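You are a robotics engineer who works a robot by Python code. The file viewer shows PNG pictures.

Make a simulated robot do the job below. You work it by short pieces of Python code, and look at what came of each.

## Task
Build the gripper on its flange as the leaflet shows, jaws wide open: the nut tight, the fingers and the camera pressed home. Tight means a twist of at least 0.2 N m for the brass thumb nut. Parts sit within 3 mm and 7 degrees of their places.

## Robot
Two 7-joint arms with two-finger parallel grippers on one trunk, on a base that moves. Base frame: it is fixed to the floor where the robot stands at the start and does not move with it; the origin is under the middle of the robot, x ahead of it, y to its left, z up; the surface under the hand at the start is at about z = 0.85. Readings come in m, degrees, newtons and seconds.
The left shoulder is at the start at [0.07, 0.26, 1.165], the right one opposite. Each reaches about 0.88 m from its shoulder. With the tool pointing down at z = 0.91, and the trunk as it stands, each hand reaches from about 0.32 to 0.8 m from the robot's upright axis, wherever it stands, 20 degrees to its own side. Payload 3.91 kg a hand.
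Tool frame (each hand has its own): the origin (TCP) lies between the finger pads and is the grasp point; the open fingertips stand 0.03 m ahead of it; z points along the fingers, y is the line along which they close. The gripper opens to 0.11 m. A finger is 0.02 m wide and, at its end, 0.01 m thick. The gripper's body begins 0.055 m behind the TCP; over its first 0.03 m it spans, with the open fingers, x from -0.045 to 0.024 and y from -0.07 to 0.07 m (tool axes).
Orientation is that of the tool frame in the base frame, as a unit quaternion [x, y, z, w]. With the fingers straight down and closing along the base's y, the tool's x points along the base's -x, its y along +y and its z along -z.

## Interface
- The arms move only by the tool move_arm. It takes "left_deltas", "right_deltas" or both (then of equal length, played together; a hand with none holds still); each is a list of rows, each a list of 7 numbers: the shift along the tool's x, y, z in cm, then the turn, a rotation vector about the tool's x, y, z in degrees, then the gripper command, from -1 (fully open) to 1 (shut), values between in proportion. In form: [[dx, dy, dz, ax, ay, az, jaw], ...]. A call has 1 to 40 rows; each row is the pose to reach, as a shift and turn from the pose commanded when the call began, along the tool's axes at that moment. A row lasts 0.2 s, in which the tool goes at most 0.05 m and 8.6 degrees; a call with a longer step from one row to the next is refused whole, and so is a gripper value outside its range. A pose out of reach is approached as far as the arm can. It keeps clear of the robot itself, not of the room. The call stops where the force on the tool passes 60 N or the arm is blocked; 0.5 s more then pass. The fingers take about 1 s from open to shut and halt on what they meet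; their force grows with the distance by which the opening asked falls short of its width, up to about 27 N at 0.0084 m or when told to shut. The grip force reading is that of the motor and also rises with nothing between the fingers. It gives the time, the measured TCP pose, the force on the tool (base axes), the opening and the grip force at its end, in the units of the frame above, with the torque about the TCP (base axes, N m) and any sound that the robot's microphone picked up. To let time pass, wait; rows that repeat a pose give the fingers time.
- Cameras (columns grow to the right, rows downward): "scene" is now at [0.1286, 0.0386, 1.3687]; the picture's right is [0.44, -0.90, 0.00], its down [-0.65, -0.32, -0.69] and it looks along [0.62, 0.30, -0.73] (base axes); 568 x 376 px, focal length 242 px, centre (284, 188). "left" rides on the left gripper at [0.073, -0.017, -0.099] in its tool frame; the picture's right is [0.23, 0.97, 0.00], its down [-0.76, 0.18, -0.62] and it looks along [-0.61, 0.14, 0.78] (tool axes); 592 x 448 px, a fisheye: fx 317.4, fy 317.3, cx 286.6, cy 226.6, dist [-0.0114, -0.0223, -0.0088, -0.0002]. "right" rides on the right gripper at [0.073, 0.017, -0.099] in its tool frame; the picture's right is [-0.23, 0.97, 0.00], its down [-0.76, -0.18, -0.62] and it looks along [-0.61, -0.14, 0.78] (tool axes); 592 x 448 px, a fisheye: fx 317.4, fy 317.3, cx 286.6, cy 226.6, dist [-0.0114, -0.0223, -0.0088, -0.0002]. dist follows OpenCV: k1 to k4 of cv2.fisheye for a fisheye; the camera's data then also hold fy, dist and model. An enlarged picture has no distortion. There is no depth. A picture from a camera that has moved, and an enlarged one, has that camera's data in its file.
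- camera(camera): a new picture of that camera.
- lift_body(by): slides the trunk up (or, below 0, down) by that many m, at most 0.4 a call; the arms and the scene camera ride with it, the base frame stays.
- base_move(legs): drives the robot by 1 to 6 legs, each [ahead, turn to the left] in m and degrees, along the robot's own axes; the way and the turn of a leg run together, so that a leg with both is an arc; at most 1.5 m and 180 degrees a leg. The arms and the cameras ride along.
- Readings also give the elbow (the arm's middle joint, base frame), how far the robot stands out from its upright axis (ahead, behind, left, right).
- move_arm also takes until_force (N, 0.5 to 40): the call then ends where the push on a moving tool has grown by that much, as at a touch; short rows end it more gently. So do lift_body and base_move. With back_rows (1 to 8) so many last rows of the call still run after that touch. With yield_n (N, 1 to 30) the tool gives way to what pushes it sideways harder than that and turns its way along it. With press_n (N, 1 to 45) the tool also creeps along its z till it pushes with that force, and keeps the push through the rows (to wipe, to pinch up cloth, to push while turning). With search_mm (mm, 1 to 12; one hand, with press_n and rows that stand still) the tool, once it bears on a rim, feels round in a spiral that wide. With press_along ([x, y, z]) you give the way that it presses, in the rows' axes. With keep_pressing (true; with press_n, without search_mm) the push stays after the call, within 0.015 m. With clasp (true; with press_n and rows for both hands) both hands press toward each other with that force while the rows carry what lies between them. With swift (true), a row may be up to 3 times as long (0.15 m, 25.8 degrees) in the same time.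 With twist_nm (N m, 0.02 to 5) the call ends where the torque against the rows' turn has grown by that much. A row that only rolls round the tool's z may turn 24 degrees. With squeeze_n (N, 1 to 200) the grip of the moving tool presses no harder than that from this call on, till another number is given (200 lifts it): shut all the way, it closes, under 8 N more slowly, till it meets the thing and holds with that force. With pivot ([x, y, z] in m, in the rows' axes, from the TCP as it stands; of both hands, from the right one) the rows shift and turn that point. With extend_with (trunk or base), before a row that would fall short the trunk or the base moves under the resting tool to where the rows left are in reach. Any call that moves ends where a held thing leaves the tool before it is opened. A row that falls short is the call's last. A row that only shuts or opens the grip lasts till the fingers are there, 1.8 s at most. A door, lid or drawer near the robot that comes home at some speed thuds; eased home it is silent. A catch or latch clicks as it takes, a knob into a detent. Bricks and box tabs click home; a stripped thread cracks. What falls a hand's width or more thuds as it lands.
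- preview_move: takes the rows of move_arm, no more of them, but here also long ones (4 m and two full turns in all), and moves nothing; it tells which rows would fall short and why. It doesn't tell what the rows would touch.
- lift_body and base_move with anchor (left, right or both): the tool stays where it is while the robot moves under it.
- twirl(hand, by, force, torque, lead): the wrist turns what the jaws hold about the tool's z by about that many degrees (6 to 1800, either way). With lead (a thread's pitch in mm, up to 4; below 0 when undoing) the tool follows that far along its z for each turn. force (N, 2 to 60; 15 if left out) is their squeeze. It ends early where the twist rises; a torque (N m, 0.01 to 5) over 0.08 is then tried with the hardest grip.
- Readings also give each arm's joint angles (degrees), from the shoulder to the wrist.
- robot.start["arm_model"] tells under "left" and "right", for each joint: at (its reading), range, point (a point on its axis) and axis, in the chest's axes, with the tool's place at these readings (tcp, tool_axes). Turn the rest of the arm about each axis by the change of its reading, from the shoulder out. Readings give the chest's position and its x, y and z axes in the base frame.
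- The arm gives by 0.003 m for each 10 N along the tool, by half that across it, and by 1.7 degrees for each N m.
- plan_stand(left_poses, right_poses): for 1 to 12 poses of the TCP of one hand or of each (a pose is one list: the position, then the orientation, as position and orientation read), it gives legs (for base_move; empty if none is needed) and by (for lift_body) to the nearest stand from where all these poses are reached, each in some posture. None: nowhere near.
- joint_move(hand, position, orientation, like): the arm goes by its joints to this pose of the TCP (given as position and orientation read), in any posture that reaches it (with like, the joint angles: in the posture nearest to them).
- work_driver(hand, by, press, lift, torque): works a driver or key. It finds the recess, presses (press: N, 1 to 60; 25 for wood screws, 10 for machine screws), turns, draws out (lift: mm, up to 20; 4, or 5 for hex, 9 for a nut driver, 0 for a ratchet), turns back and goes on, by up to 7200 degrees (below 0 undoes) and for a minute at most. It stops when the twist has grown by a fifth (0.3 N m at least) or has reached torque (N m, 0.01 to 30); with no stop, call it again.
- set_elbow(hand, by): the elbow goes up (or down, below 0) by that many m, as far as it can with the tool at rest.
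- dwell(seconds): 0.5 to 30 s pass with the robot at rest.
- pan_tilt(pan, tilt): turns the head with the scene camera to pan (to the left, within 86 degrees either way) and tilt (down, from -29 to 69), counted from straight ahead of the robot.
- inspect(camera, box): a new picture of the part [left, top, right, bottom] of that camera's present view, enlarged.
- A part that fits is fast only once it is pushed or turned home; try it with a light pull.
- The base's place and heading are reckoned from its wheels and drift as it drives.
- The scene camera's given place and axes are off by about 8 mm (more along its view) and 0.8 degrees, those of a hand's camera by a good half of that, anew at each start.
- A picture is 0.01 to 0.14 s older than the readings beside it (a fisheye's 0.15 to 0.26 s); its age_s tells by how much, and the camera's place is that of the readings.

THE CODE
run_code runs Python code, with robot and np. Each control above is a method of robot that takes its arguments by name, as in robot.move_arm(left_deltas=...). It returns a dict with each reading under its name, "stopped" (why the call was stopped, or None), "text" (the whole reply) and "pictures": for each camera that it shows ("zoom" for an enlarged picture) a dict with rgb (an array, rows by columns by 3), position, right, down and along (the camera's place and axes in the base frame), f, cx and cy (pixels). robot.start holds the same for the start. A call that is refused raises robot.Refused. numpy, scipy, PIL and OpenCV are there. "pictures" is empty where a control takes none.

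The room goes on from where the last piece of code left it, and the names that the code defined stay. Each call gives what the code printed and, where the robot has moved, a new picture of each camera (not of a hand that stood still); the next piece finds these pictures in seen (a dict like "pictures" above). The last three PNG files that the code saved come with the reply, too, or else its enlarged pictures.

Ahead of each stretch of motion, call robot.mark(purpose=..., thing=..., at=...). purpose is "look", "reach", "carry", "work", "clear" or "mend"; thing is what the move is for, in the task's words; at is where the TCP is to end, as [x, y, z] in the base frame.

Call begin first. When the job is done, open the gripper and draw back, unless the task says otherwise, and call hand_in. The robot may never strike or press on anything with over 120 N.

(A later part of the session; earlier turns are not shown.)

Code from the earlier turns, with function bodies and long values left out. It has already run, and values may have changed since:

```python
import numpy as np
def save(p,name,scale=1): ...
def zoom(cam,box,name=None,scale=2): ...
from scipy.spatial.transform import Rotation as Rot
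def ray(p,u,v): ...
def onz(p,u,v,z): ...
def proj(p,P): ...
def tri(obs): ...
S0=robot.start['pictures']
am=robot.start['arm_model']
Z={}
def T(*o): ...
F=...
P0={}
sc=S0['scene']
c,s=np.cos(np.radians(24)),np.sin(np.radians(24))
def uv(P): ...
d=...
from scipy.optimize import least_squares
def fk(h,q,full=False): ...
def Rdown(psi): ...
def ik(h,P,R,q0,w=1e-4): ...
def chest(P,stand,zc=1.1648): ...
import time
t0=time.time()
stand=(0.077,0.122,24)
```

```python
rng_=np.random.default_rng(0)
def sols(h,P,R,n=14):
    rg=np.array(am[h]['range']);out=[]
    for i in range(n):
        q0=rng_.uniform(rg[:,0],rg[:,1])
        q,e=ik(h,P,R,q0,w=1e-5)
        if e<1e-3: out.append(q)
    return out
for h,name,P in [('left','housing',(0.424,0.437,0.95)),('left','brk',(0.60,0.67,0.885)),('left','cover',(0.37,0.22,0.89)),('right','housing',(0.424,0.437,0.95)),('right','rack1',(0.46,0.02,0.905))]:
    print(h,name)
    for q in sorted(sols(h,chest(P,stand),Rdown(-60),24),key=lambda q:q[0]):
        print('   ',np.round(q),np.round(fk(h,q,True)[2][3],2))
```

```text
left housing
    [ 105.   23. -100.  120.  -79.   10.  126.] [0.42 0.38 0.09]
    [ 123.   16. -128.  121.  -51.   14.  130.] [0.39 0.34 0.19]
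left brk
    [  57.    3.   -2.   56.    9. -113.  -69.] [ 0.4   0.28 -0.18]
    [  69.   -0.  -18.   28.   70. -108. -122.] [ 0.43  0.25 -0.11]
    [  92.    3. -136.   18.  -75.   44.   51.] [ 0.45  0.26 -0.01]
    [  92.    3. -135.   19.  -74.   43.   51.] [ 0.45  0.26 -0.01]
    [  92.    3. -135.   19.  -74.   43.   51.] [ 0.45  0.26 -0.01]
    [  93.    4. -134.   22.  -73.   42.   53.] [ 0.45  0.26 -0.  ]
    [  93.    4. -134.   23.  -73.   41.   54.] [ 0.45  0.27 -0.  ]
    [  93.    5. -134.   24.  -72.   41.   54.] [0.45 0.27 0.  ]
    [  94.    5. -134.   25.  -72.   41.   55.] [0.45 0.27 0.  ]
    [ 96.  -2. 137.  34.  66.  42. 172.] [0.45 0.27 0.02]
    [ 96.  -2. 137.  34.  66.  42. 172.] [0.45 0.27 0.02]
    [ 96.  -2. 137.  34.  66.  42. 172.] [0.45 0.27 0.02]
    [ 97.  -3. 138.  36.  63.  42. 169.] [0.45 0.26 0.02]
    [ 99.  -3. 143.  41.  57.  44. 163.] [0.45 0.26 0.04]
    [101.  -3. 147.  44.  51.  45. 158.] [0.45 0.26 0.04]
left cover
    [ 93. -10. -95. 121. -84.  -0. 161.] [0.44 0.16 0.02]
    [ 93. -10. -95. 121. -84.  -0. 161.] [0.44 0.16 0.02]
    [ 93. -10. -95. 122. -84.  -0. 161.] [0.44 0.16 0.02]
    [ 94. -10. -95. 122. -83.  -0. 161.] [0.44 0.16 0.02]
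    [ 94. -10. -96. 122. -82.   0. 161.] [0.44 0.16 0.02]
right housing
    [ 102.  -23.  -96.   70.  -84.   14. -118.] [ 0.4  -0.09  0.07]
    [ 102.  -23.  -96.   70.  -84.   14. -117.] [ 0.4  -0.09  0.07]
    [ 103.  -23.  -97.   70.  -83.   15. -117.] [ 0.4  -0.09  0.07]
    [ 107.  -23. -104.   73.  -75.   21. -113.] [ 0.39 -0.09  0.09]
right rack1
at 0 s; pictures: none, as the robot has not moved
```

```python
def rodv(a,th):
    K=np.array([[0,-a[2],a[1]],[a[2],0,-a[0]],[-a[1],a[0],0]])
    return np.eye(3)+np.sin(th)[:,None,None]*K+(1-np.cos(th))[:,None,None]*(K@K)
def sample_down(h,N,seed=0):
    m=am[h];rg=np.array(m['range']);at=np.array(m['at'])
    A=np.array(m['axis']);A/=np.linalg.norm(A,axis=1)[:,None];Pp=np.array(m['point'])
    r=np.random.default_rng(seed)
    q=np.zeros((N,7));q[:,:4]=r.uniform(rg[:4,0],rg[:4,1],(N,4))
    R=np.tile(np.eye(3),(N,1,1));t=np.zeros((N,3))
    def step(i,R,t,q):
        Ri=rodv(A[i],np.radians(q[:,i]-at[i]));t=np.einsum('nij,nj->ni',R,Pp[i]-Ri@Pp[i])+t;return R@Ri,t
    for i in range(4):
        if i==3: el=R@Pp[3]+t
        R,t=step(i,R,t,q)
    d=-R[:,2,:]  # down in the forearm's frame
    z0=np.array(m['tool_axes'])[2]
    a5,a6=A[4],A[5]
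    # zero config: j6=0 -> tool z perpendicular to a5
    zz=rodv(a6,np.radians(np.array([-at[5]])))[0]@z0
    e2=np.cross(a6,zz); sg=e2@a5
    q[:,5]=np.degrees(np.arcsin(np.clip(d@a5/sg,-1,1)))
    q[:,4]=at[4]+np.degrees(np.arctan2(d@np.cross(a5,zz),d@zz)); q[:,4]=(q[:,4]+180)%360-180
    for i in (4,5): R,t=step(i,R,t,q)
    P=R@np.array(m['tcp'])+t
    xa=R@(-np.array(m['tool_axes'])[0]);psi=np.degrees(np.arctan2(xa[:,1],xa[:,0]))
    q[:,6]=at[6]
    mar=np.minimum(q-rg[:,0],rg[:,1]-q)[:,:6].min(1)
    ok=(mar>0)&(P[:,0]>0.2)&(P[:,2]<0.05)&(P[:,2]>-0.55)&((R@z0)[:,2]<-0.999)
    return q[ok],P[ok],mar[ok],psi[ok],el[ok]
t0=time.time()
WS={}
for h in ['left','right']:
    L=[sample_down(h,600000,s) for s in range(5)]
    WS[h]=[np.concatenate(x) for x in zip(*L)]
    print(h,len(WS[h][0]),time.time()-t0)
def showmap(h,z,br):
    q,P,mar,psi,el=WS[h]
    m=(abs(P[:,2]-z)<0.02)&((q[:,1]<90) if br=='A' else (q[:,1]>90))
    P=P[m];mar=mar[m]
    ys=np.arange(0.55,-0.56,-0.05)
    print(h,z,br);print('     '+' '.join('%3d'%round(y*100) for y in ys))
    for x in np.arange(0.8,0.24,-0.05):
        row=[]
        for y in ys:
            k=(abs(P[:,0]-x)<0.015)&(abs(P[:,1]-y)<0.015)
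            row.append('%3d'%mar[k].max() if k.any() else '  .')
        print('%.2f '%x+' '.join(row))
for z in (-0.12,-0.25,-0.35): showmap('right',z,'A')
showmap('left',-0.25,'B');showmap('left',-0.12,'B')
```

```text
left 318781 12.610863447189331
right 318742 25.457773447036743
right -0.12 A
      55  50  45  40  35  30  25  20  15  10   5   0  -5 -10 -15 -20 -25 -30 -35 -40 -45 -50 -55
0.80   .   .   .   .   .   .   .   .   .   .   .   .   .   .   .   .   .   .   .   .   .   .   .
0.75   .   .   .   .   .   .   .   .   .   .   .   .   .   .   .   .   .   .   .   .   .   .   .
0.70   .   .   .   .   .   .   .   .   .   .   .   .   .   .   .   4   6   7   .   0   .   .   .
0.65   .   .   .   .   .   .   .   .   .   .   .   5   9  12  13   9  14  10  14  15  13  10   .
0.60   .   .   .   .   .   .   .   .   .   .   5  12  18  20  13  17  10  14  13  17  14  15  15
0.55   .   .   .   .   .   .   .   .   .   2  11  18  22  18  22  19  12   9  13  14  20  20  24
0.50   .   .   .   .   .   .   .   .   .   4  14  19  24  25  21  18  17  15   9  12  16  23  26
0.45   .   .   .   .   .   .   .   .   0   9  17  20  28  27  25  21  20  16  10  12  16  23  28
0.40   .   .   .   .   .   .   .   .   3  10  16  24  25  21  16  15  15  14  10  12  20  23  27
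0.35   .   .   .   .   .   .   .   .   3  11  17  23  18  13   8   5   3   3   5   9  15  21  30
0.30   .   .   .   .   .   .   .   .   2   8  17  15   9   4   0   .   .   .   .   2   7  14  21
0.25   .   .   .   .   .   .   .   .   0   6  13  12   3   .   .   .   .   .   .   .   1   9  16
right -0.25 A
      55  50  45  40  35  30  25  20  15  10   5   0  -5 -10 -15 -20 -25 -30 -35 -40 -45 -50 -55
0.80   .   .   .   .   .   .   .   .   .   .   .   .   .   .   .   .   .   .   .   .   .   .   .
0.75   .   .   .   .   .   .   .   .   .   .   .   .   .   0   .   .   .   .   5   .   .   .   .
0.70   .   .   .   .   .   .   .   .   .   .   .   1   .   9  12   9  13  13  15  12   3   3   .
0.65   .   .   .   .   .   .   .   .   .   .   0   6  14  14  19  18  18  16  17  17  20  15  12
0.60   .   .   .   .   .   .   .   .   .   .   8  13  18  16  13  19  18  17  16  17  21  19  20
0.55   .   .   .   .   .   .   .   .   .   2  12  18  21  22  15  21  18  19  18  18  21  23  23
0.50   .   .   .   .   .   .   .   .   .   5  14  18  23  25  19  22  18  13  17  14  19  24  26
0.45   .   .   .   .   .   .   .   .   1   9  15  20  22  22  25  23  21  18  16  16  19  25  27
0.40   .   .   .   .   .   .   .   .   2   8  15  22  23  21  16  14  13  12  13  16  19  24  29
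0.35   .   .   .   .   .   .   .   .   0   6  14  18  17  11   7   4   3   2   6   9  12  20  28
0.30   .   .   .   .   .   .   .   .   .   4   9  14   9   3   .   .   .   .   .   1   7  13  20
0.25   .   .   .   .   .   .   .   .   .   .   7   9   3   .   .   .   .   .   .   .   1   7  16
right -0.35 A
      55  50  45  40  35  30  25  20  15  10   5   0  -5 -10 -15 -20 -25 -30 -35 -40 -45 -50 -55
0.80   .   .   .   .   .   .   .   .   .   .   .   .   .   .   .   .   .   .   .   .   .   .   .
0.75   .   .   .   .   .   .   .   .   .   .   .   .   .   .   .  12   .   5   .   .   .   .   .
0.70   .   .   .   .   .   .   .   .   .   .   .   .   7  14  12  14  15  16  17  19   7   4   .
0.65   .   .   .   .   .   .   .   .   .   .   0   7  15  19  16  20  22  20  20  19  19  18   8
0.60   .   .   .   .   .   .   .   .   .   .   6  12  20  19  22  23  22  23  20  22  22  21  20
0.55   .   .   .   .   .   .   .   .   .   2   9  18  23  23  23  23  23  21  22  22  21  23  22
0.50   .   .   .   .   .   .   .   .   .   5  13  20  25  25  24  22  23  22  22  18  22  24  25
0.45   .   .   .   .   .   .   .   .   .   6  12  21  24  24  22  22  22  22  20  20  21  23  24
0.40   .   .   .   .   .   .   .   .   1   7  13  17  25  21  23  19  19  21  21  19  22  24  26
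0.35   .   .   .   .   .   .   .   .   .   5  11  17  21  20  14  12  10   9  13  16  21  23  28
0.30   .   .   .   .   .   .   .   .   .   2   9  12  17  12   7   3   3   1   5  10  13  18  25
0.25   .   .   .   .   .   .   .   .   .   .   4  10   9   3   .   .   .   .   .   2   9  15  22
left -0.25 B
      55  50  45  40  35  30  25  20  15  10   5   0  -5 -10 -15 -20 -25 -30 -35 -40 -45 -50 -55
0.80   .   .   .   .   .   .   .   .   .   .   .   .   .   .   .   .   .   .   .   .   .   .   .
0.75   .   .   .   .   .   .   .   .   .   .   .   .   .   .   .   .   .   .   .   .   .   .   .
0.70   .   .   .   .   .   .   .   .   .   .   .   .   .   .   .   .   .   .   .   .   .   .   .
0.65   .   .   .   .   .   .   .   .   .   .   .   .   .   .   .   .   .   .   .   .   .   .   .
0.60   2   4   1   1   .   .   .   .   .   .   .   .   .   .   .   .   .   .   .   .   .   .   .
0.55   8   8   7   5   0   .   .   .   .   .   .   .   .   .   .   .   .   .   .   .   .   .   .
0.50  15  15  13  11   6   3   .   .   .   .   .   .   .   .   .   .   .   .   .   .   .   .   .
0.45  21  21  19  14  11   6   .   .   .   .   .   .   .   .   .   .   .   .   .   .   .   .   .
0.40  27  27  21  18  12   8   2   .   .   .   .   .   .   .   .   .   .   .   .   .   .   .   .
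0.35  28  22  16  10   6   3   1   .   .   .   .   .   .   .   .   .   .   .   .   .   .   .   .
0.30  22  15   8   2   .   .   .   .   .   .   .   .   .   .   .   .   .   .   .   .   .   .   .
0.25  16   8   1   .   .   .   .   .   .   .   .   .   .   .   .   .   .   .   .   .   .   .   .
left -0.12 B
      55  50  45  40  35  30  25  20  15  10   5   0  -5 -10 -15 -20 -25 -30 -35 -40 -45 -50 -55
0.80   .   .   .   .   .   .   .   .   .   .   .   .   .   .   .   .   .   .   .   .   .   .   .
0.75   .   .   .   .   .   .   .   .   .   .   .   .   .   .   .   .   .   .   .   .   .   .   .
0.70   .   .   .   .   .   .   .   .   .   .   .   .   .   .   .   .   .   .   .   .   .   .   .
0.65   .   .   .   .   .   .   .   .   .   .   .   .   .   .   .   .   .   .   .   .   .   .   .
0.60   .   5   2   1   .   .   .   .   .   .   .   .   .   .   .   .   .   .   .   .   .   .   .
0.55  11   9   6   8   4   2   .   .   .   .   .   .   .   .   .   .   .   .   .   .   .   .   .
0.50  15  13  13  11   8   3   .   .   .   .   .   .   .   .   .   .   .   .   .   .   .   .   .
0.45  18  15  15  14  11  10   5   .   .   .   .   .   .   .   .   .   .   .   .   .   .   .   .
0.40  20  18  18  17  14  11   7   0   .   .   .   .   .   .   .   .   .   .   .   .   .   .   .
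0.35  18  19  15  11   6   3   3   0   .   .   .   .   .   .   .   .   .   .   .   .   .   .   .
0.30  19  15   8   1   .   .   .   .   .   .   .   .   .   .   .   .   .   .   .   .   .   .   .
0.25  15   7   0   .   .   .   .   .   .   .   .   .   .   .   .   .   .   .   .   .   .   .   .
at 0 s; pictures: none, as the robot has not moved
```

```python
from scipy.spatial import cKDTree
from scipy.ndimage import maximum_filter, uniform_filter
# margin grid for the right arm, branch A (the left is its mirror image)
q,P,mar,psi,el=WS['right'];m=q[:,1]<90
q2,P2,mar2,_,_=WS['left'];m2=q2[:,1]<90
PP=np.r_[P[m],P2[m2]*[1,-1,1]];MM=np.r_[mar[m],mar2[m2]]
g0=np.array([0.2,-0.8,-0.55]);gs=np.array([0.015,0.015,0.05])
G=np.full((50,80,13),-5.)
ix=((PP-g0)/gs).round().astype(int);k=(ix>=0).all(1)&(ix<G.shape).all(1)
np.maximum.at(G,tuple(ix[k].T),MM[k])
G=uniform_filter(maximum_filter(G,size=(1,2,1)),size=(2,3,1))
from scipy.ndimage import map_coordinates
def marg(h,Pc):
    Pc=np.array(Pc)*([1,1,1] if h=='right' else [1,-1,1])
    return map_coordinates(G,((Pc-g0)/gs)[:,None],order=1,cval=-5)[0]
Hc=np.array([0.424,0.4365]);ha=np.radians(22.8);av=np.array([-np.sin(ha),np.cos(ha)])
keys=[('right','houseL',(*(Hc+0.05*av),0.95)),('right','houseR',(*(Hc-0.05*av),0.95)),('left','houseC',(*(Hc+0.0*av),0.95)),
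 ('right','rack1',(0.455,0.02,0.9)),('right','rack2',(0.74,0.035,0.9)),('right','pad2',(0.843,0.163,0.89)),('right','cover',(0.37,0.22,0.89)),('right','pinion',(0.536,0.152,0.885)),
 ('left','brk',(0.60,0.67,0.885)),('left','pad1',(0.507,0.62,0.89))]
res=[]
for u0 in np.arange(0.04,0.19,0.02):
  for v0 in np.arange(0.05,0.33,0.02):
    for hd in range(5,46,4):
      for zc in (1.165,1.215,1.265,1.315,1.365):
        st=(u0*c-v0*s,u0*s+v0*c,hd)
        ms=[marg(h,chest(P,st,zc)) for h,n,P in keys]
        res.append((min(ms),u0,v0,hd,zc,np.round(ms)))
res.sort(key=lambda r:-r[0])
for r in res[:25]: print(np.round(r[:5],3),r[5])
for zc in (1.165,1.215,1.265,1.315,1.365):
    r=[x for x in res if x[4]==zc][0];print(np.round(r[:5],3),r[5])
```

```text
[15.045  0.16   0.25  25.     1.365] [17. 23. 16. 22. 29. 19. 15. 28. 18. 24.]
[14.622  0.18   0.27  21.     1.365] [16. 21. 16. 23. 29. 17. 15. 27. 23. 26.]
[14.347  0.16   0.23  25.     1.365] [15. 23. 18. 21. 29. 22. 14. 28. 19. 25.]
[13.722  0.18   0.25  25.     1.365] [17. 21. 16. 21. 29. 27. 14. 28. 19. 26.]
[13.637  0.16   0.27  25.     1.365] [19. 22. 14. 24. 30. 14. 15. 28. 15. 24.]
[13.578  0.16   0.19  29.     1.365] [14. 22. 19. 16. 29. 28. 14. 27. 17. 24.]
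[13.565  0.18   0.25  21.     1.365] [14. 22. 18. 22. 29. 20. 14. 27. 24. 26.]
[13.469  0.18   0.29  21.     1.365] [18. 21. 14. 26. 29. 13. 14. 27. 21. 26.]
[13.253  0.16   0.21  29.     1.365] [16. 22. 17. 18. 30. 29. 13. 27. 15. 23.]
[13.097  0.18   0.27  25.     1.365] [18. 21. 13. 22. 30. 26. 13. 28. 18. 25.]
[12.865  0.18   0.19  29.     1.365] [13. 22. 18. 14. 30. 29. 13. 26. 19. 25.]
[12.8    0.18   0.23  25.     1.365] [14. 21. 17. 19. 29. 27. 13. 27. 21. 26.]
[12.731  0.16   0.21  25.     1.365] [13. 22. 19. 19. 29. 23. 14. 27. 21. 25.]
[12.686  0.14   0.21  25.     1.365] [13. 23. 20. 21. 29. 13. 17. 25. 17. 25.]
[12.662  0.18   0.23  29.     1.365] [17. 20. 15. 18. 31. 29. 13. 27. 16. 25.]
[12.402  0.18   0.21  29.     1.365] [15. 21. 17. 16. 31. 30. 12. 26. 18. 26.]
[12.394  0.16   0.23  29.     1.365] [18. 22. 15. 20. 30. 28. 14. 28. 12. 23.]
[12.134  0.12   0.21  25.     1.315] [13. 23. 21. 15. 26. 12. 13. 22. 15. 22.]
[12.061  0.18   0.21  25.     1.365] [12. 22. 19. 17. 28. 27. 13. 27. 23. 26.]
[12.055  0.16   0.15  33.     1.365] [12. 22. 20. 13. 30. 29. 16. 26. 12. 24.]
[11.74   0.18   0.25  29.     1.365] [19. 21. 12. 20. 30. 29. 12. 27. 15. 24.]
[11.439  0.16   0.17  29.     1.365] [11. 21. 21. 15. 29. 27. 15. 26. 19. 25.]
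[11.048  0.18   0.23  21.     1.365] [11. 21. 20. 20. 29. 23. 13. 26. 24. 25.]
[10.974  0.14   0.23  25.     1.365] [16. 24. 19. 23. 29. 11. 17. 26. 15. 24.]
[10.82   0.12   0.19  25.     1.315] [11. 22. 23. 14. 26. 13. 15. 22. 16. 23.]
[ 0.871  0.1    0.17  21.     1.165] [ 5. 17. 24.  1. 18.  1.  8. 21. 12. 18.]
[ 4.644  0.14   0.21  17.     1.215] [ 6. 18. 24.  5. 20.  5.  5. 21. 19. 22.]
[ 8.508  0.1    0.17  25.     1.265] [ 9. 20. 23.  9. 23. 10. 12. 22. 12. 22.]
[12.134  0.12   0.21  25.     1.315] [13. 23. 21. 15. 26. 12. 13. 22. 15. 22.]
[15.045  0.16   0.25  25.     1.365] [17. 23. 16. 22. 29. 19. 15. 28. 18. 24.]
at 0 s; pictures: none, as the robot has not moved
```

```python
zoom('scene',[100,240,460,376],'a.png',2.2)
zoom('right',[0,0,330,260],'b.png',2.0)
zoom('left',[0,0,330,120],'c.png',2.0)
```

```text
at 0 s; pictures: a.png, b.png, c.png
```

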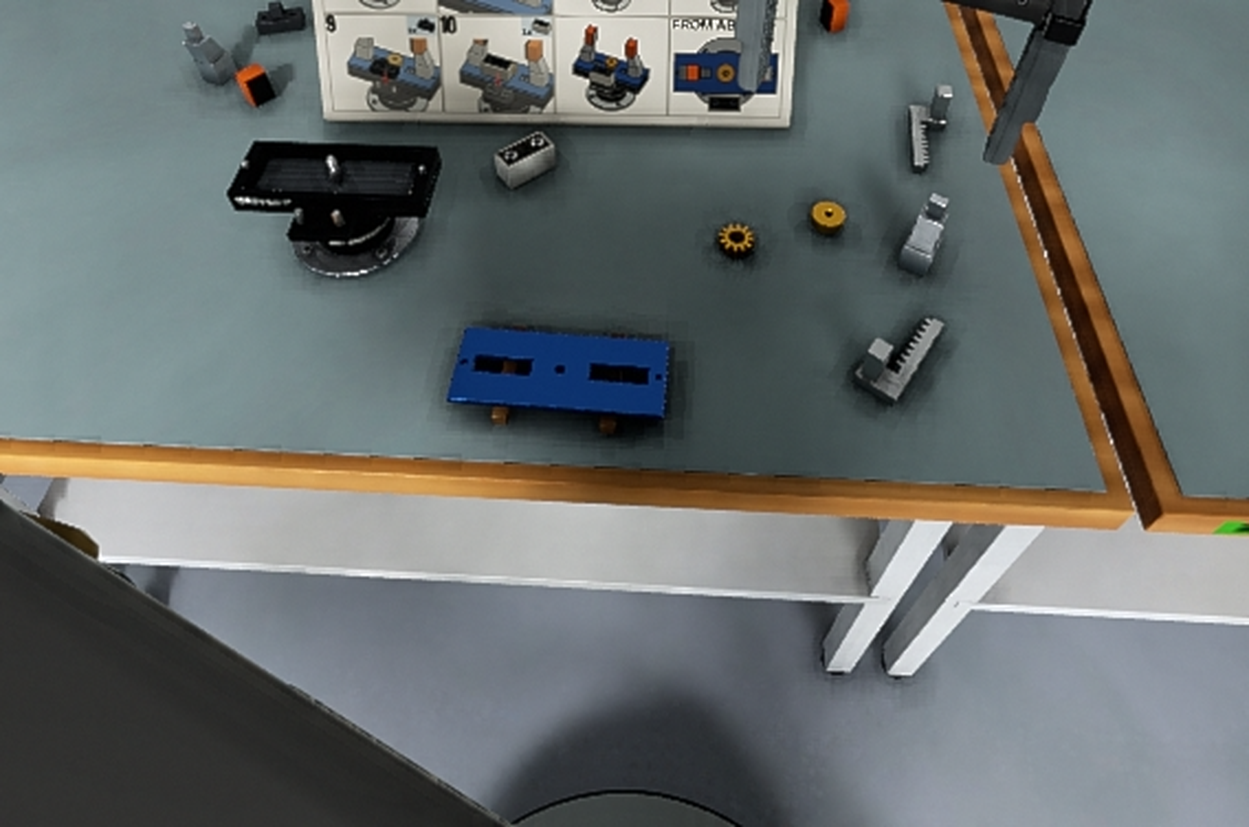

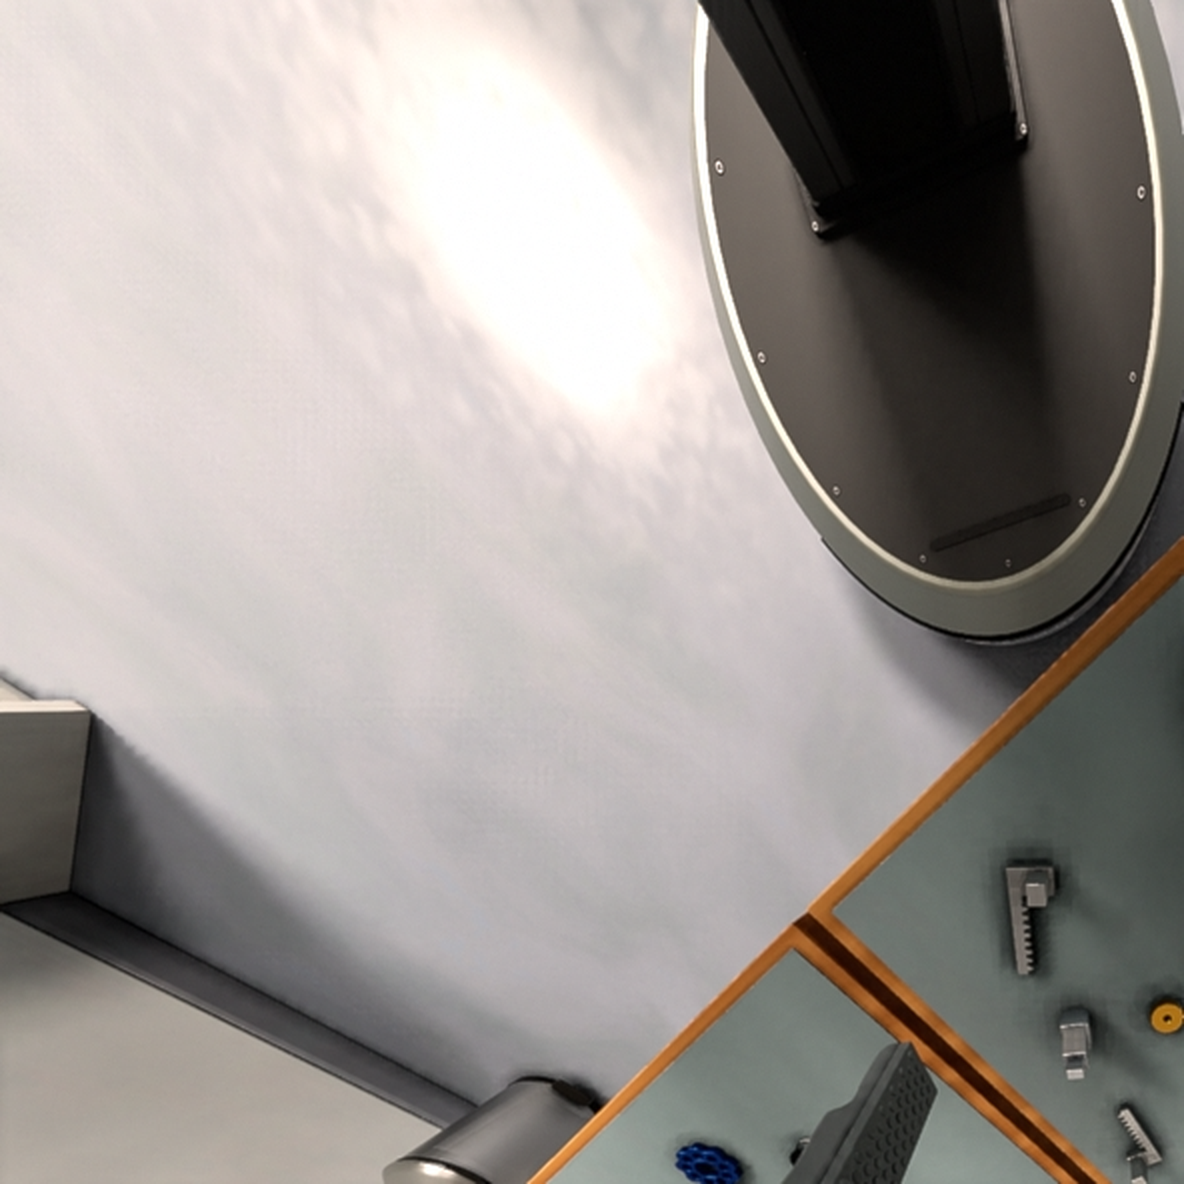

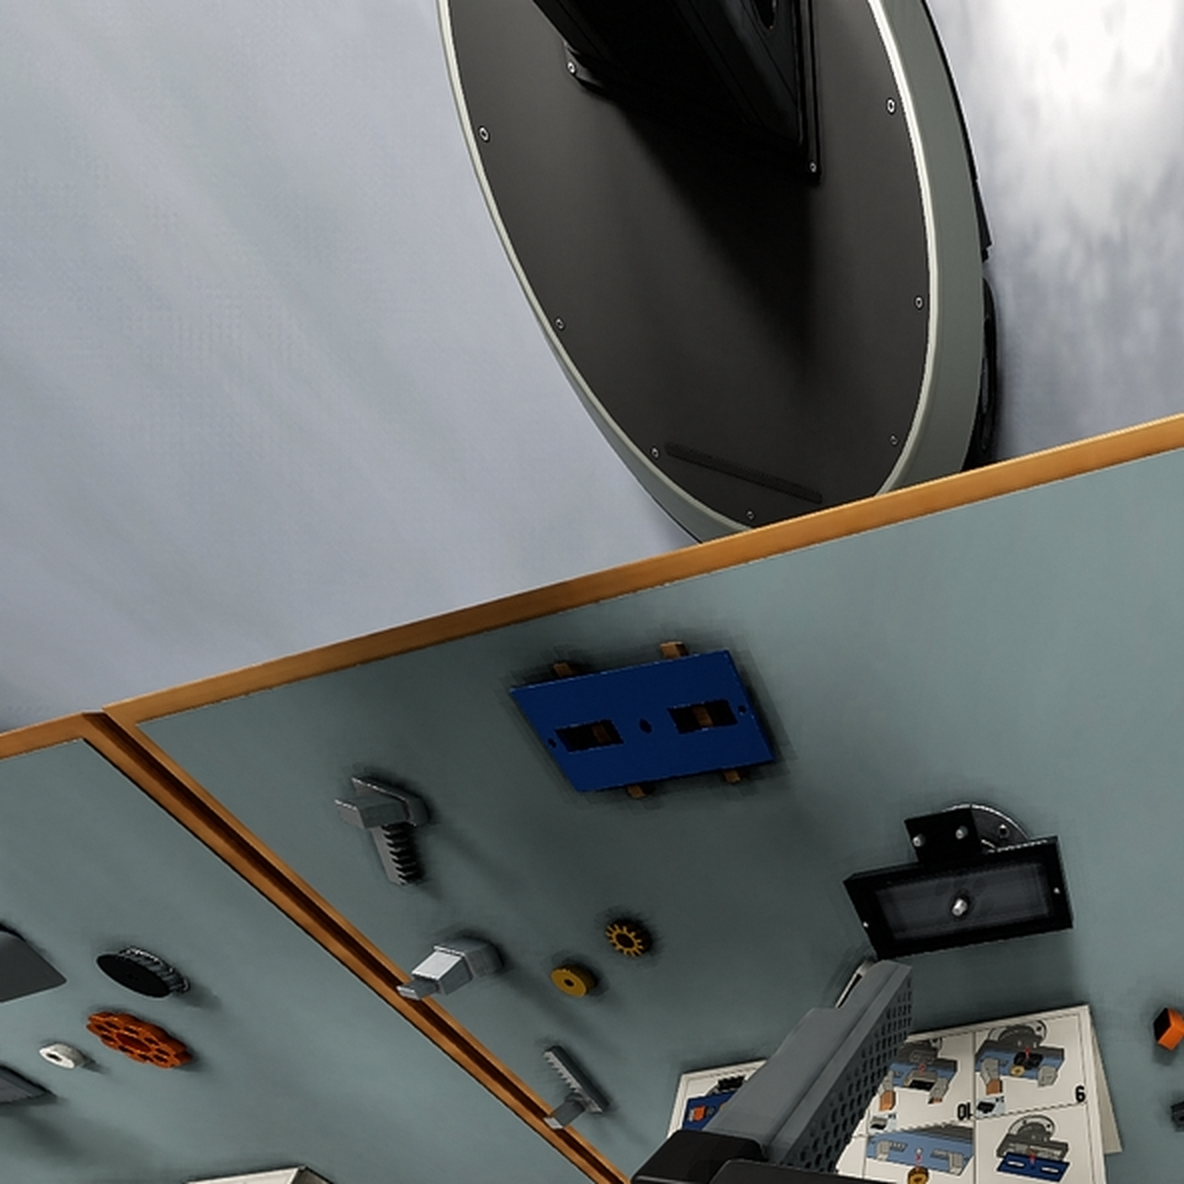

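```python
p=zoom('scene',[100,240,460,376])
f1=uv(onz(p,838/2.2,672/2.2,0.0));print('foot',f1)
d=uv(ray(p,870/2.2,600/2.2));o=uv(p['position']);X=o+d*(f1[0]+0.005-o[0])/d[0];print('shelf at the leg',X)
for px in [(300,570),(600,587),(850,600)]: print(uv(onz(p,px[0]/2.2,px[1]/2.2,X[2])))
for z in (0.05,0.15,0.25): 
    Q=onz(p,620/2.2,791/2.2,z);print(z,np.hypot(*Q[:2]))
for zc in (1.265,1.315,1.365):
  for umax in (0.041,0.061,0.081):
    r=[x for x in res if x[4]==zc and x[1]<umax][0];print(np.round(r[:5],3),r[5])
```

```text
foot [ 0.456  -0.2928  0.    ]
shelf at the leg [ 0.461  -0.2789  0.3039]
[0.4711 0.4034 0.3039]
[0.4644 0.0403 0.3039]
[ 0.4601 -0.2554  0.3039]
0.05 0.30018622580723386
0.15 0.2874657680474566
0.25 0.2747563431002626
[-5.     0.04   0.09  41.     1.265] [15. 21. 16.  6. 24. 16. 16. 22. -5. -0.]
[-4.997  0.06   0.17  25.     1.265] [ 8. 20. 22. 15. 21. -5. 19. 22. -4. 20.]
[-0.39   0.08   0.15  25.     1.265] [ 5. 17. 23. 11. 22. -0. 17. 23.  3. 22.]
[-5.     0.04   0.15  45.     1.315] [20. 22.  3. 15. 26. 11. 14. 26. -5. -5.]
[-5.     0.04   0.15  45.     1.315] [20. 22.  3. 15. 26. 11. 14. 26. -5. -5.]
[-3.788  0.08   0.15  25.     1.315] [ 5. 17. 24. 17. 25. -4. 20. 24. -3. 23.]
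[-5.     0.04   0.09  13.     1.365] [-5. -5. 24. 24. 15. -5. 15. 24. -2. 27.]
[-5.     0.04   0.09  13.     1.365] [-5. -5. 24. 24. 15. -5. 15. 24. -2. 27.]
[-5.     0.04   0.09  13.     1.365] [-5. -5. 24. 24. 15. -5. 15. 24. -2. 27.]
at 0 s; pictures: 027_zoom.png
```

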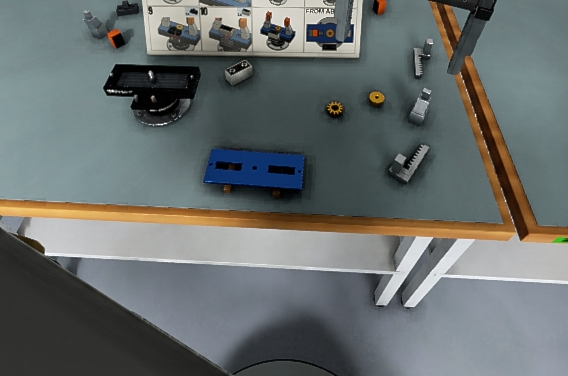

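```python
robot.mark(purpose='reach',thing='bush',at=[0.452,0.068,1.28])
r=robot.lift_body(by=0.16)
print(r['text'])
zoom('scene',[290,120,400,200],'a.png',2.0)
zoom('right',[250,180,450,310],'b.png',2.0)
```

```text
clock: 2.6
left_position: [0.3659, 0.519, 1.3284]
left_orientation: [0.001, 1.0, -0.001, 0.0]
left_contact_force: [0.5, 0.5, -0.3]
left_ft_torque: [0.01, -0.02, 0.02]
left_gripper_width: 0.11
left_finger_force: 0.1
left_joint angles: [-1.8, 137.9, 3.7, 109.1, -70.9, 44.8, 119.5]
left_elbow: [0.1085, 0.509, 1.6074]
right_position: [0.4526, 0.0691, 1.2817]
right_orientation: [0.0, 1.0, 0.0, 0.0]
right_contact_force: [0.4, -0.7, 0.4]
right_ft_torque: [-0.03, -0.02, -0.01]
right_gripper_width: 0.1102
right_finger_force: 0.1
right_joint angles: [132.9, -10.4, -106.8, 84.9, -68.0, 44.1, -172.3]
right_elbow: [0.3439, -0.164, 1.5665]
trunk travel left (down, up): [-0.835, 0.105]
robot x, y, heading: [-0.0008, -0.0002, 0.0]
stands out: [0.5, 0.284, 0.592, 0.326]
chest position: [0.0002, 0.0018, 1.3243]
chest axes: [[1.0, 0.0, -0.0004], [0.0, 1.0, -0.0005], [0.0004, 0.0005, 1.0]]
head pan, tilt: [26.0, 46.5]
at 3 s; pictures: scene, right, left, a.png, b.png
```

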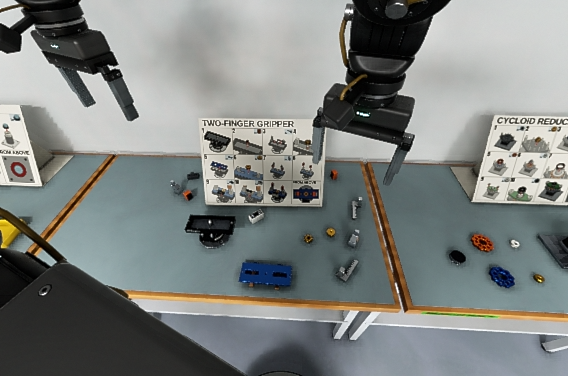

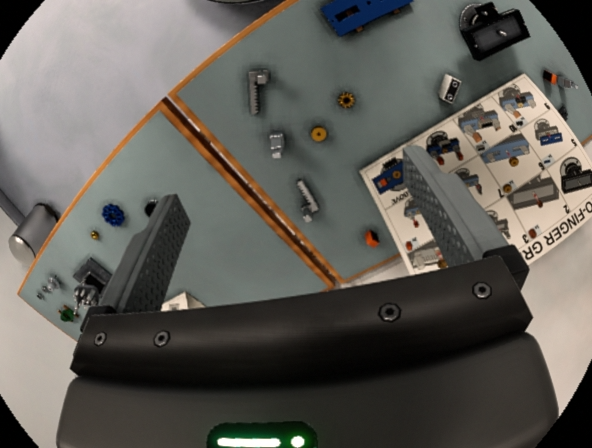

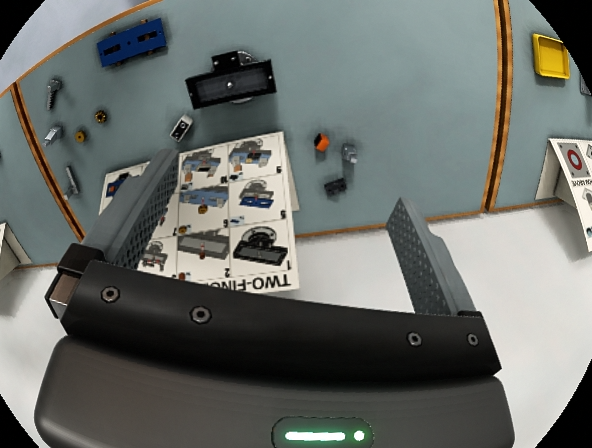

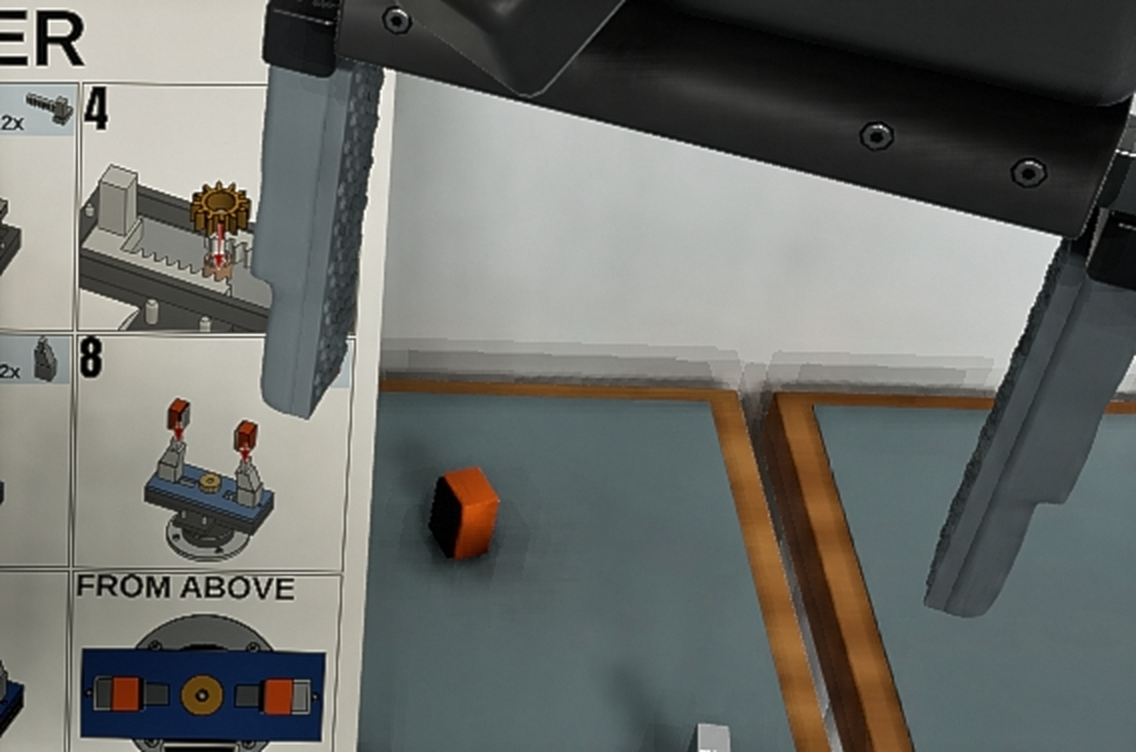

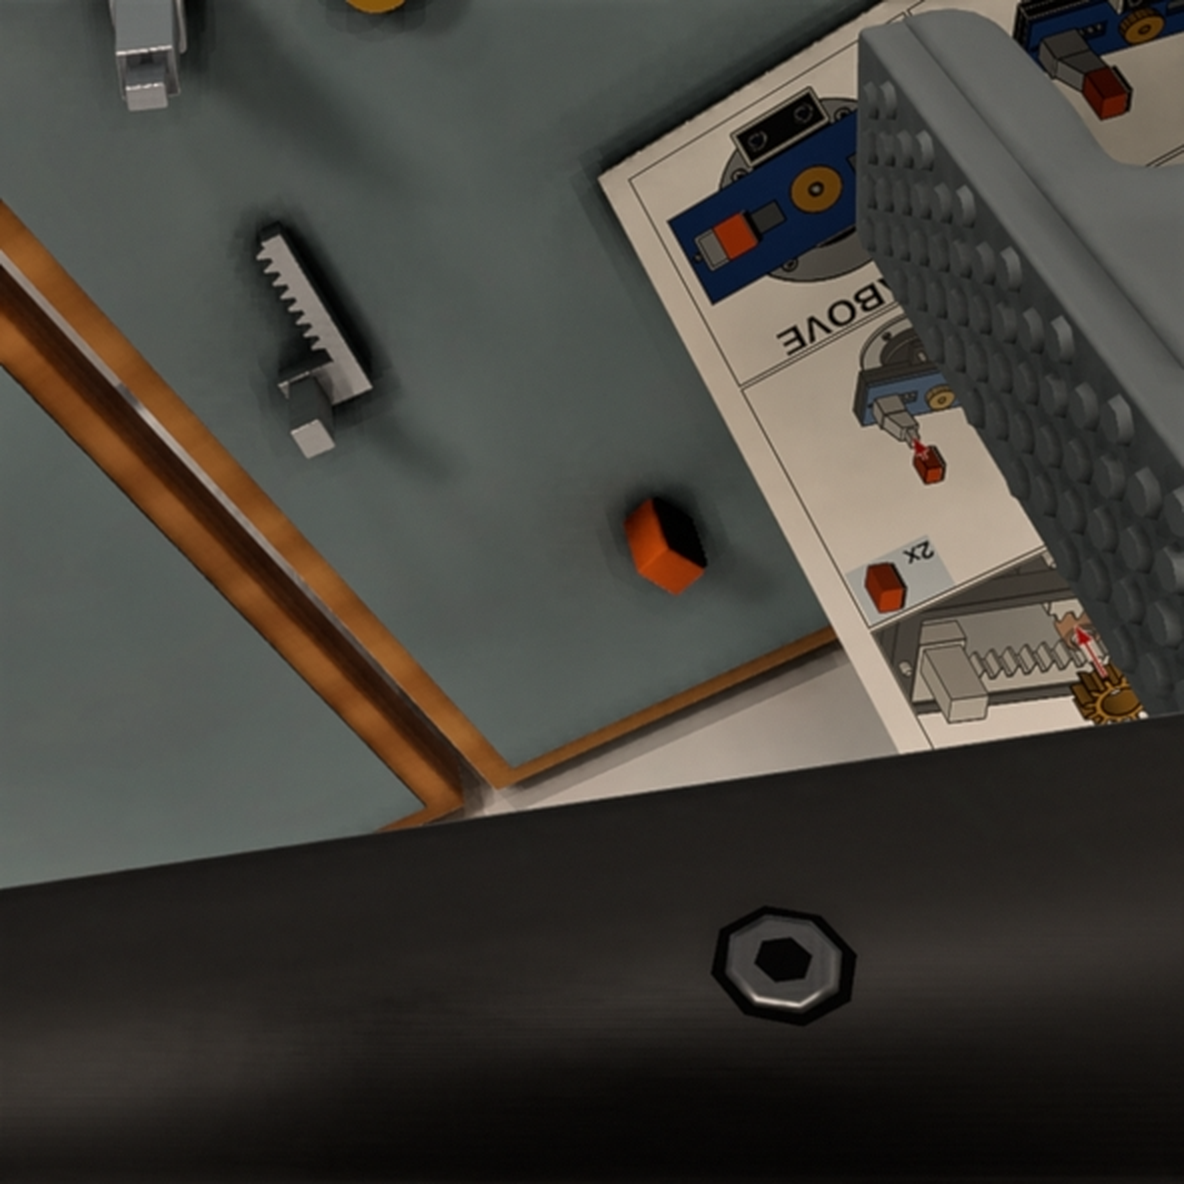

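```python
def bright(p,g=0.45):
    a=(p['rgb'] if isinstance(p,dict) else p).astype(float)/255
    return (255*a**g).astype(np.uint8)
S1=dict(seen) if 'seen' in globals() else None
p=zoom('right',[300,75,390,165]);save(bright(p),'a.png',2)
p=zoom('left',[180,35,285,140]);save(bright(p),'b.png',2)
p=zoom('right',[450,0,545,80]);save(bright(p),'c.png',2)
```

```text
at 3 s; pictures: a.png, b.png, c.png
```

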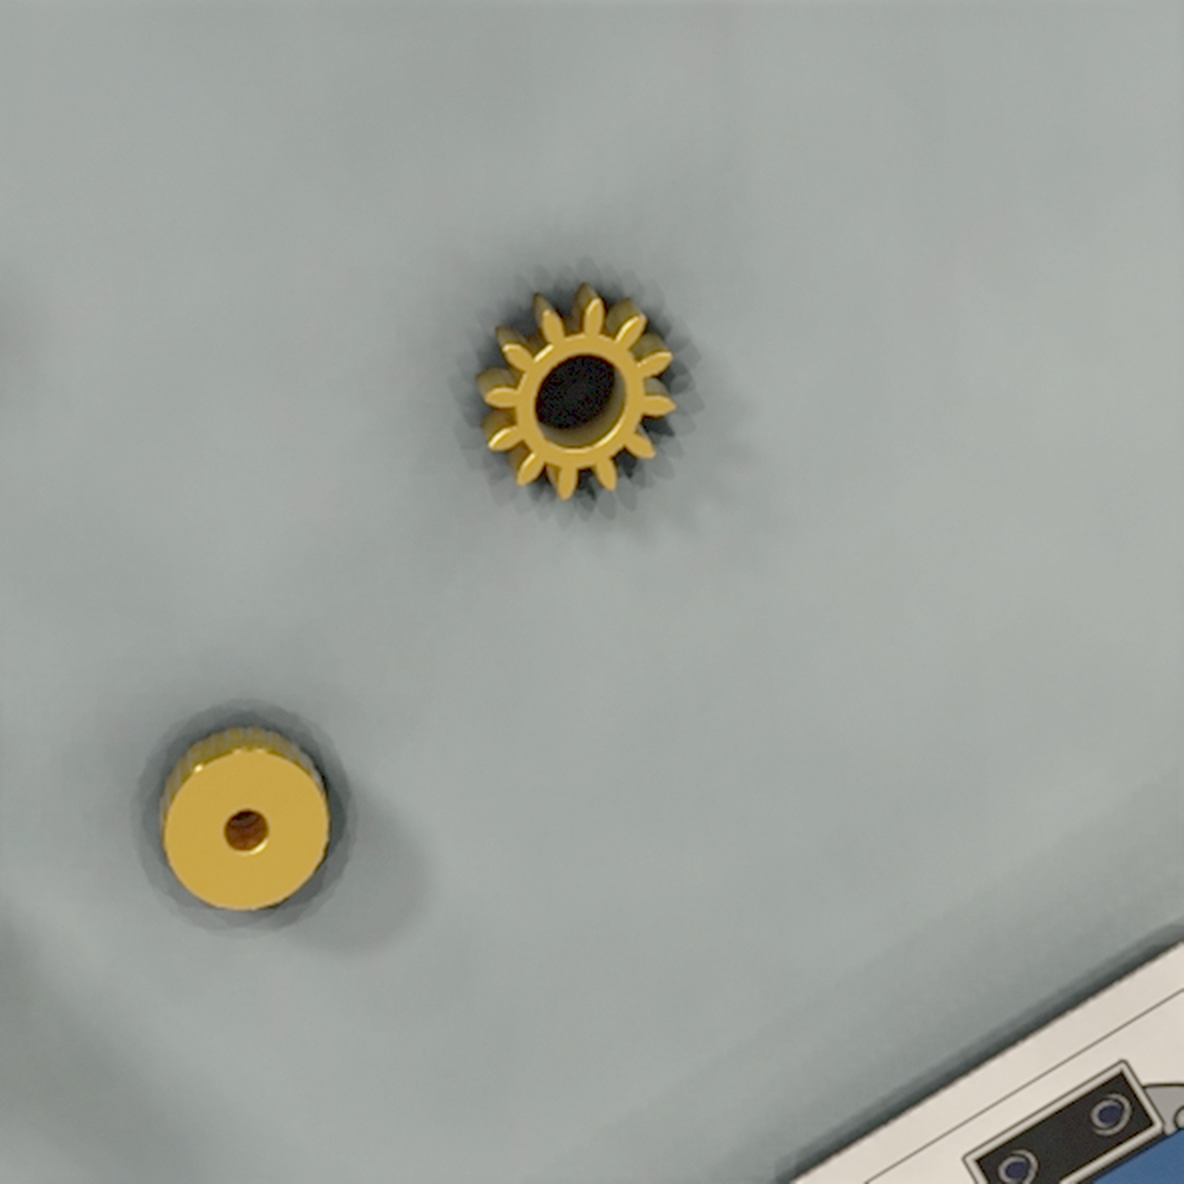

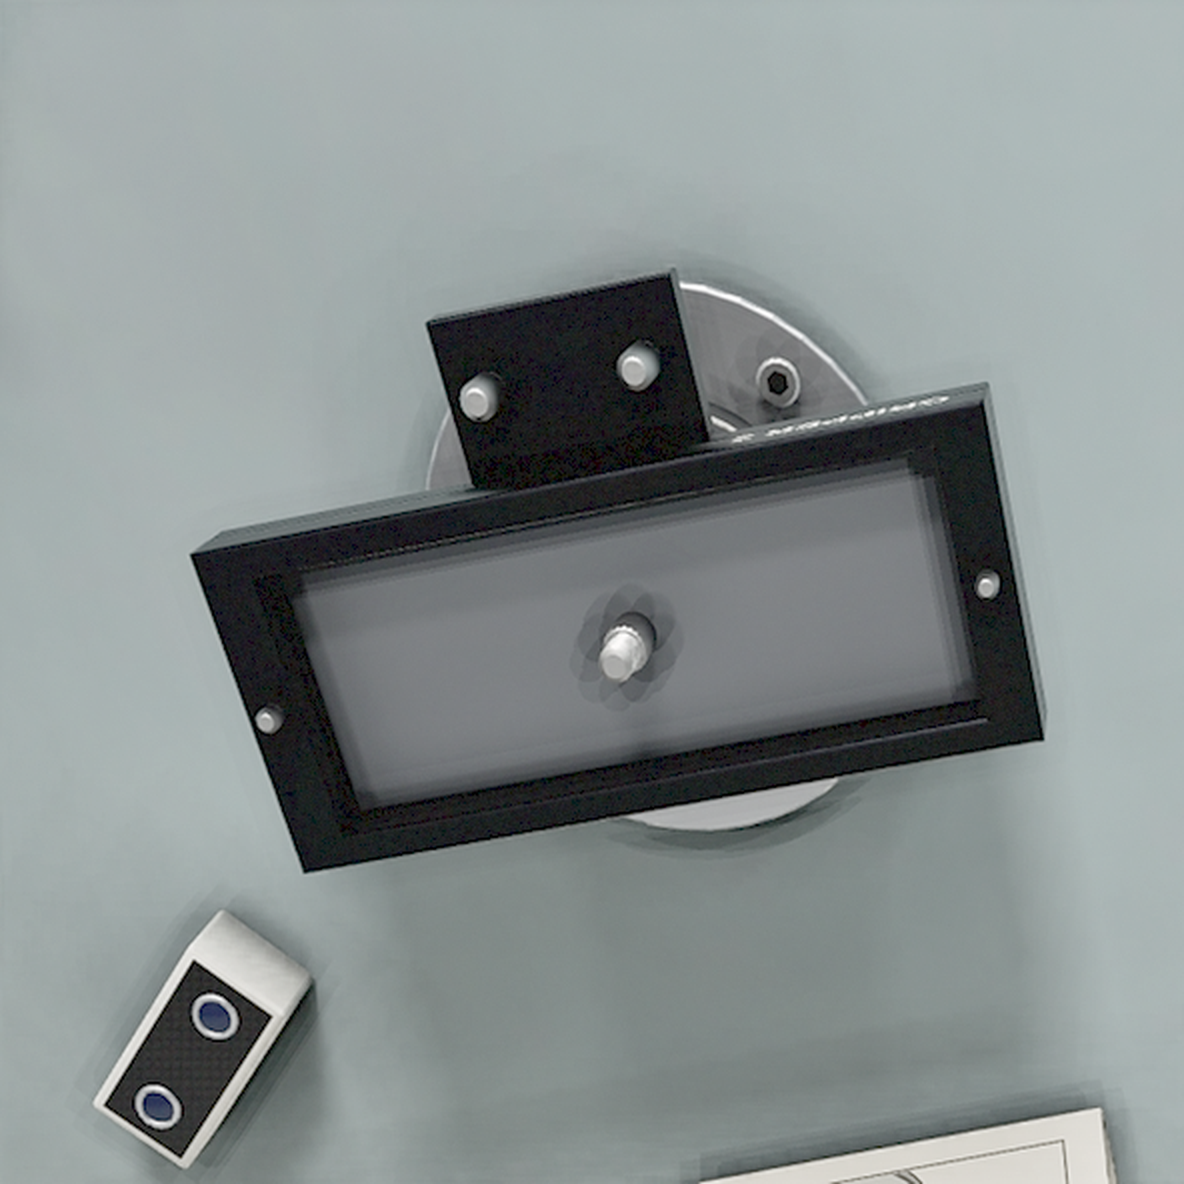

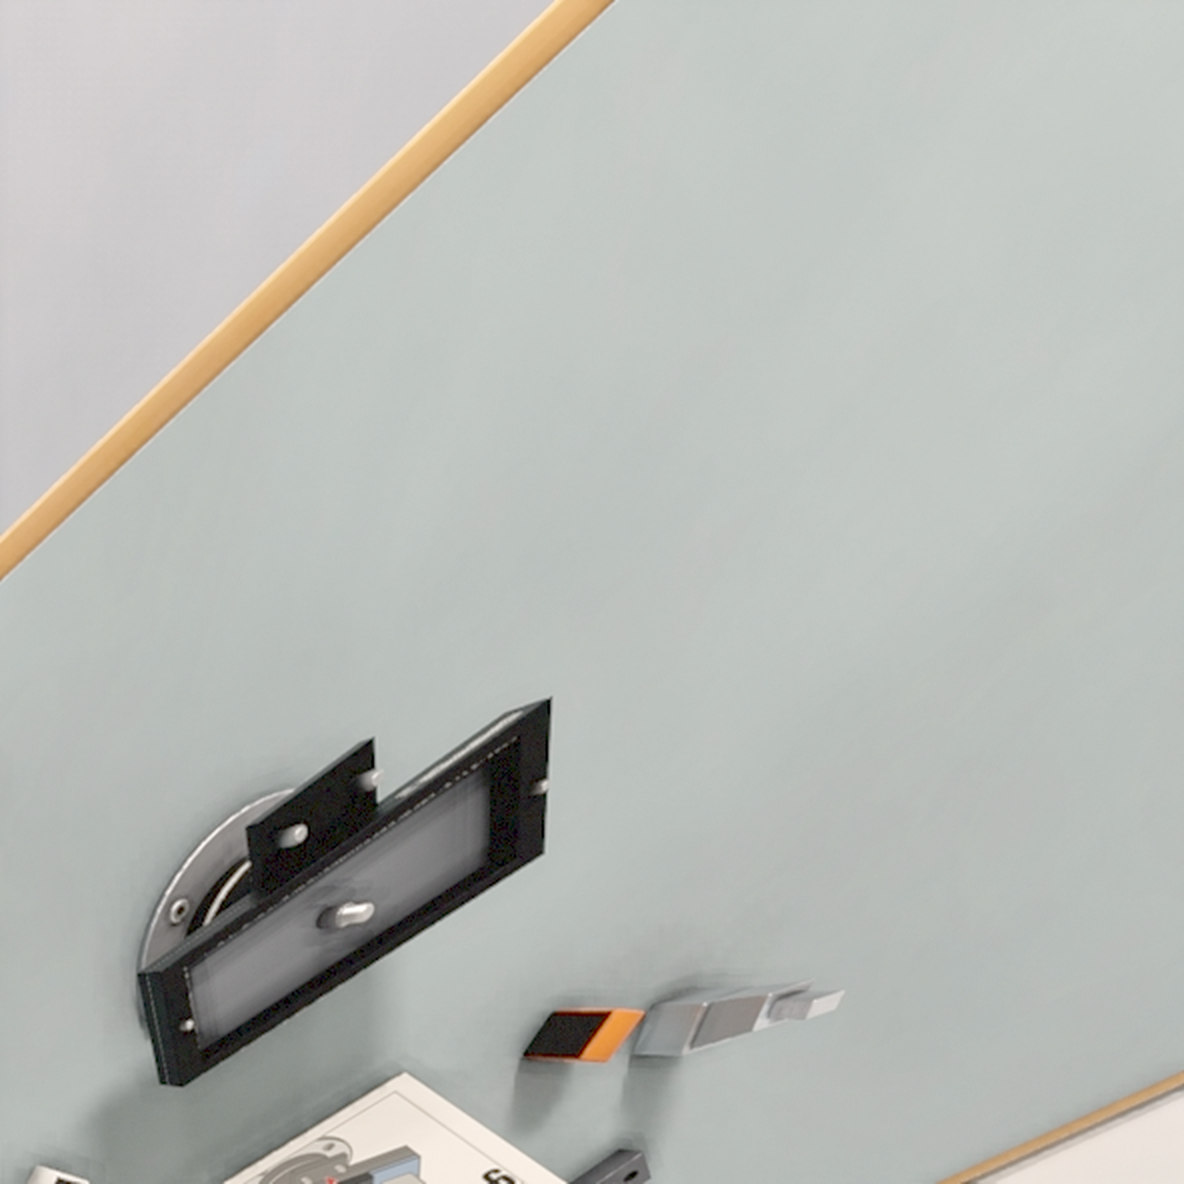

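```python
p=zoom('scene',[430,190,568,300]);save(bright(p,0.7),'a.png',2.2)
p=zoom('left',[490,10,592,180]);save(bright(p,0.7),'b.png',2)
p=zoom('scene',[160,150,410,310]);save(bright(p,0.7),'c.png',2.4)
```

```text
at 3 s; pictures: a.png, b.png, c.png
```

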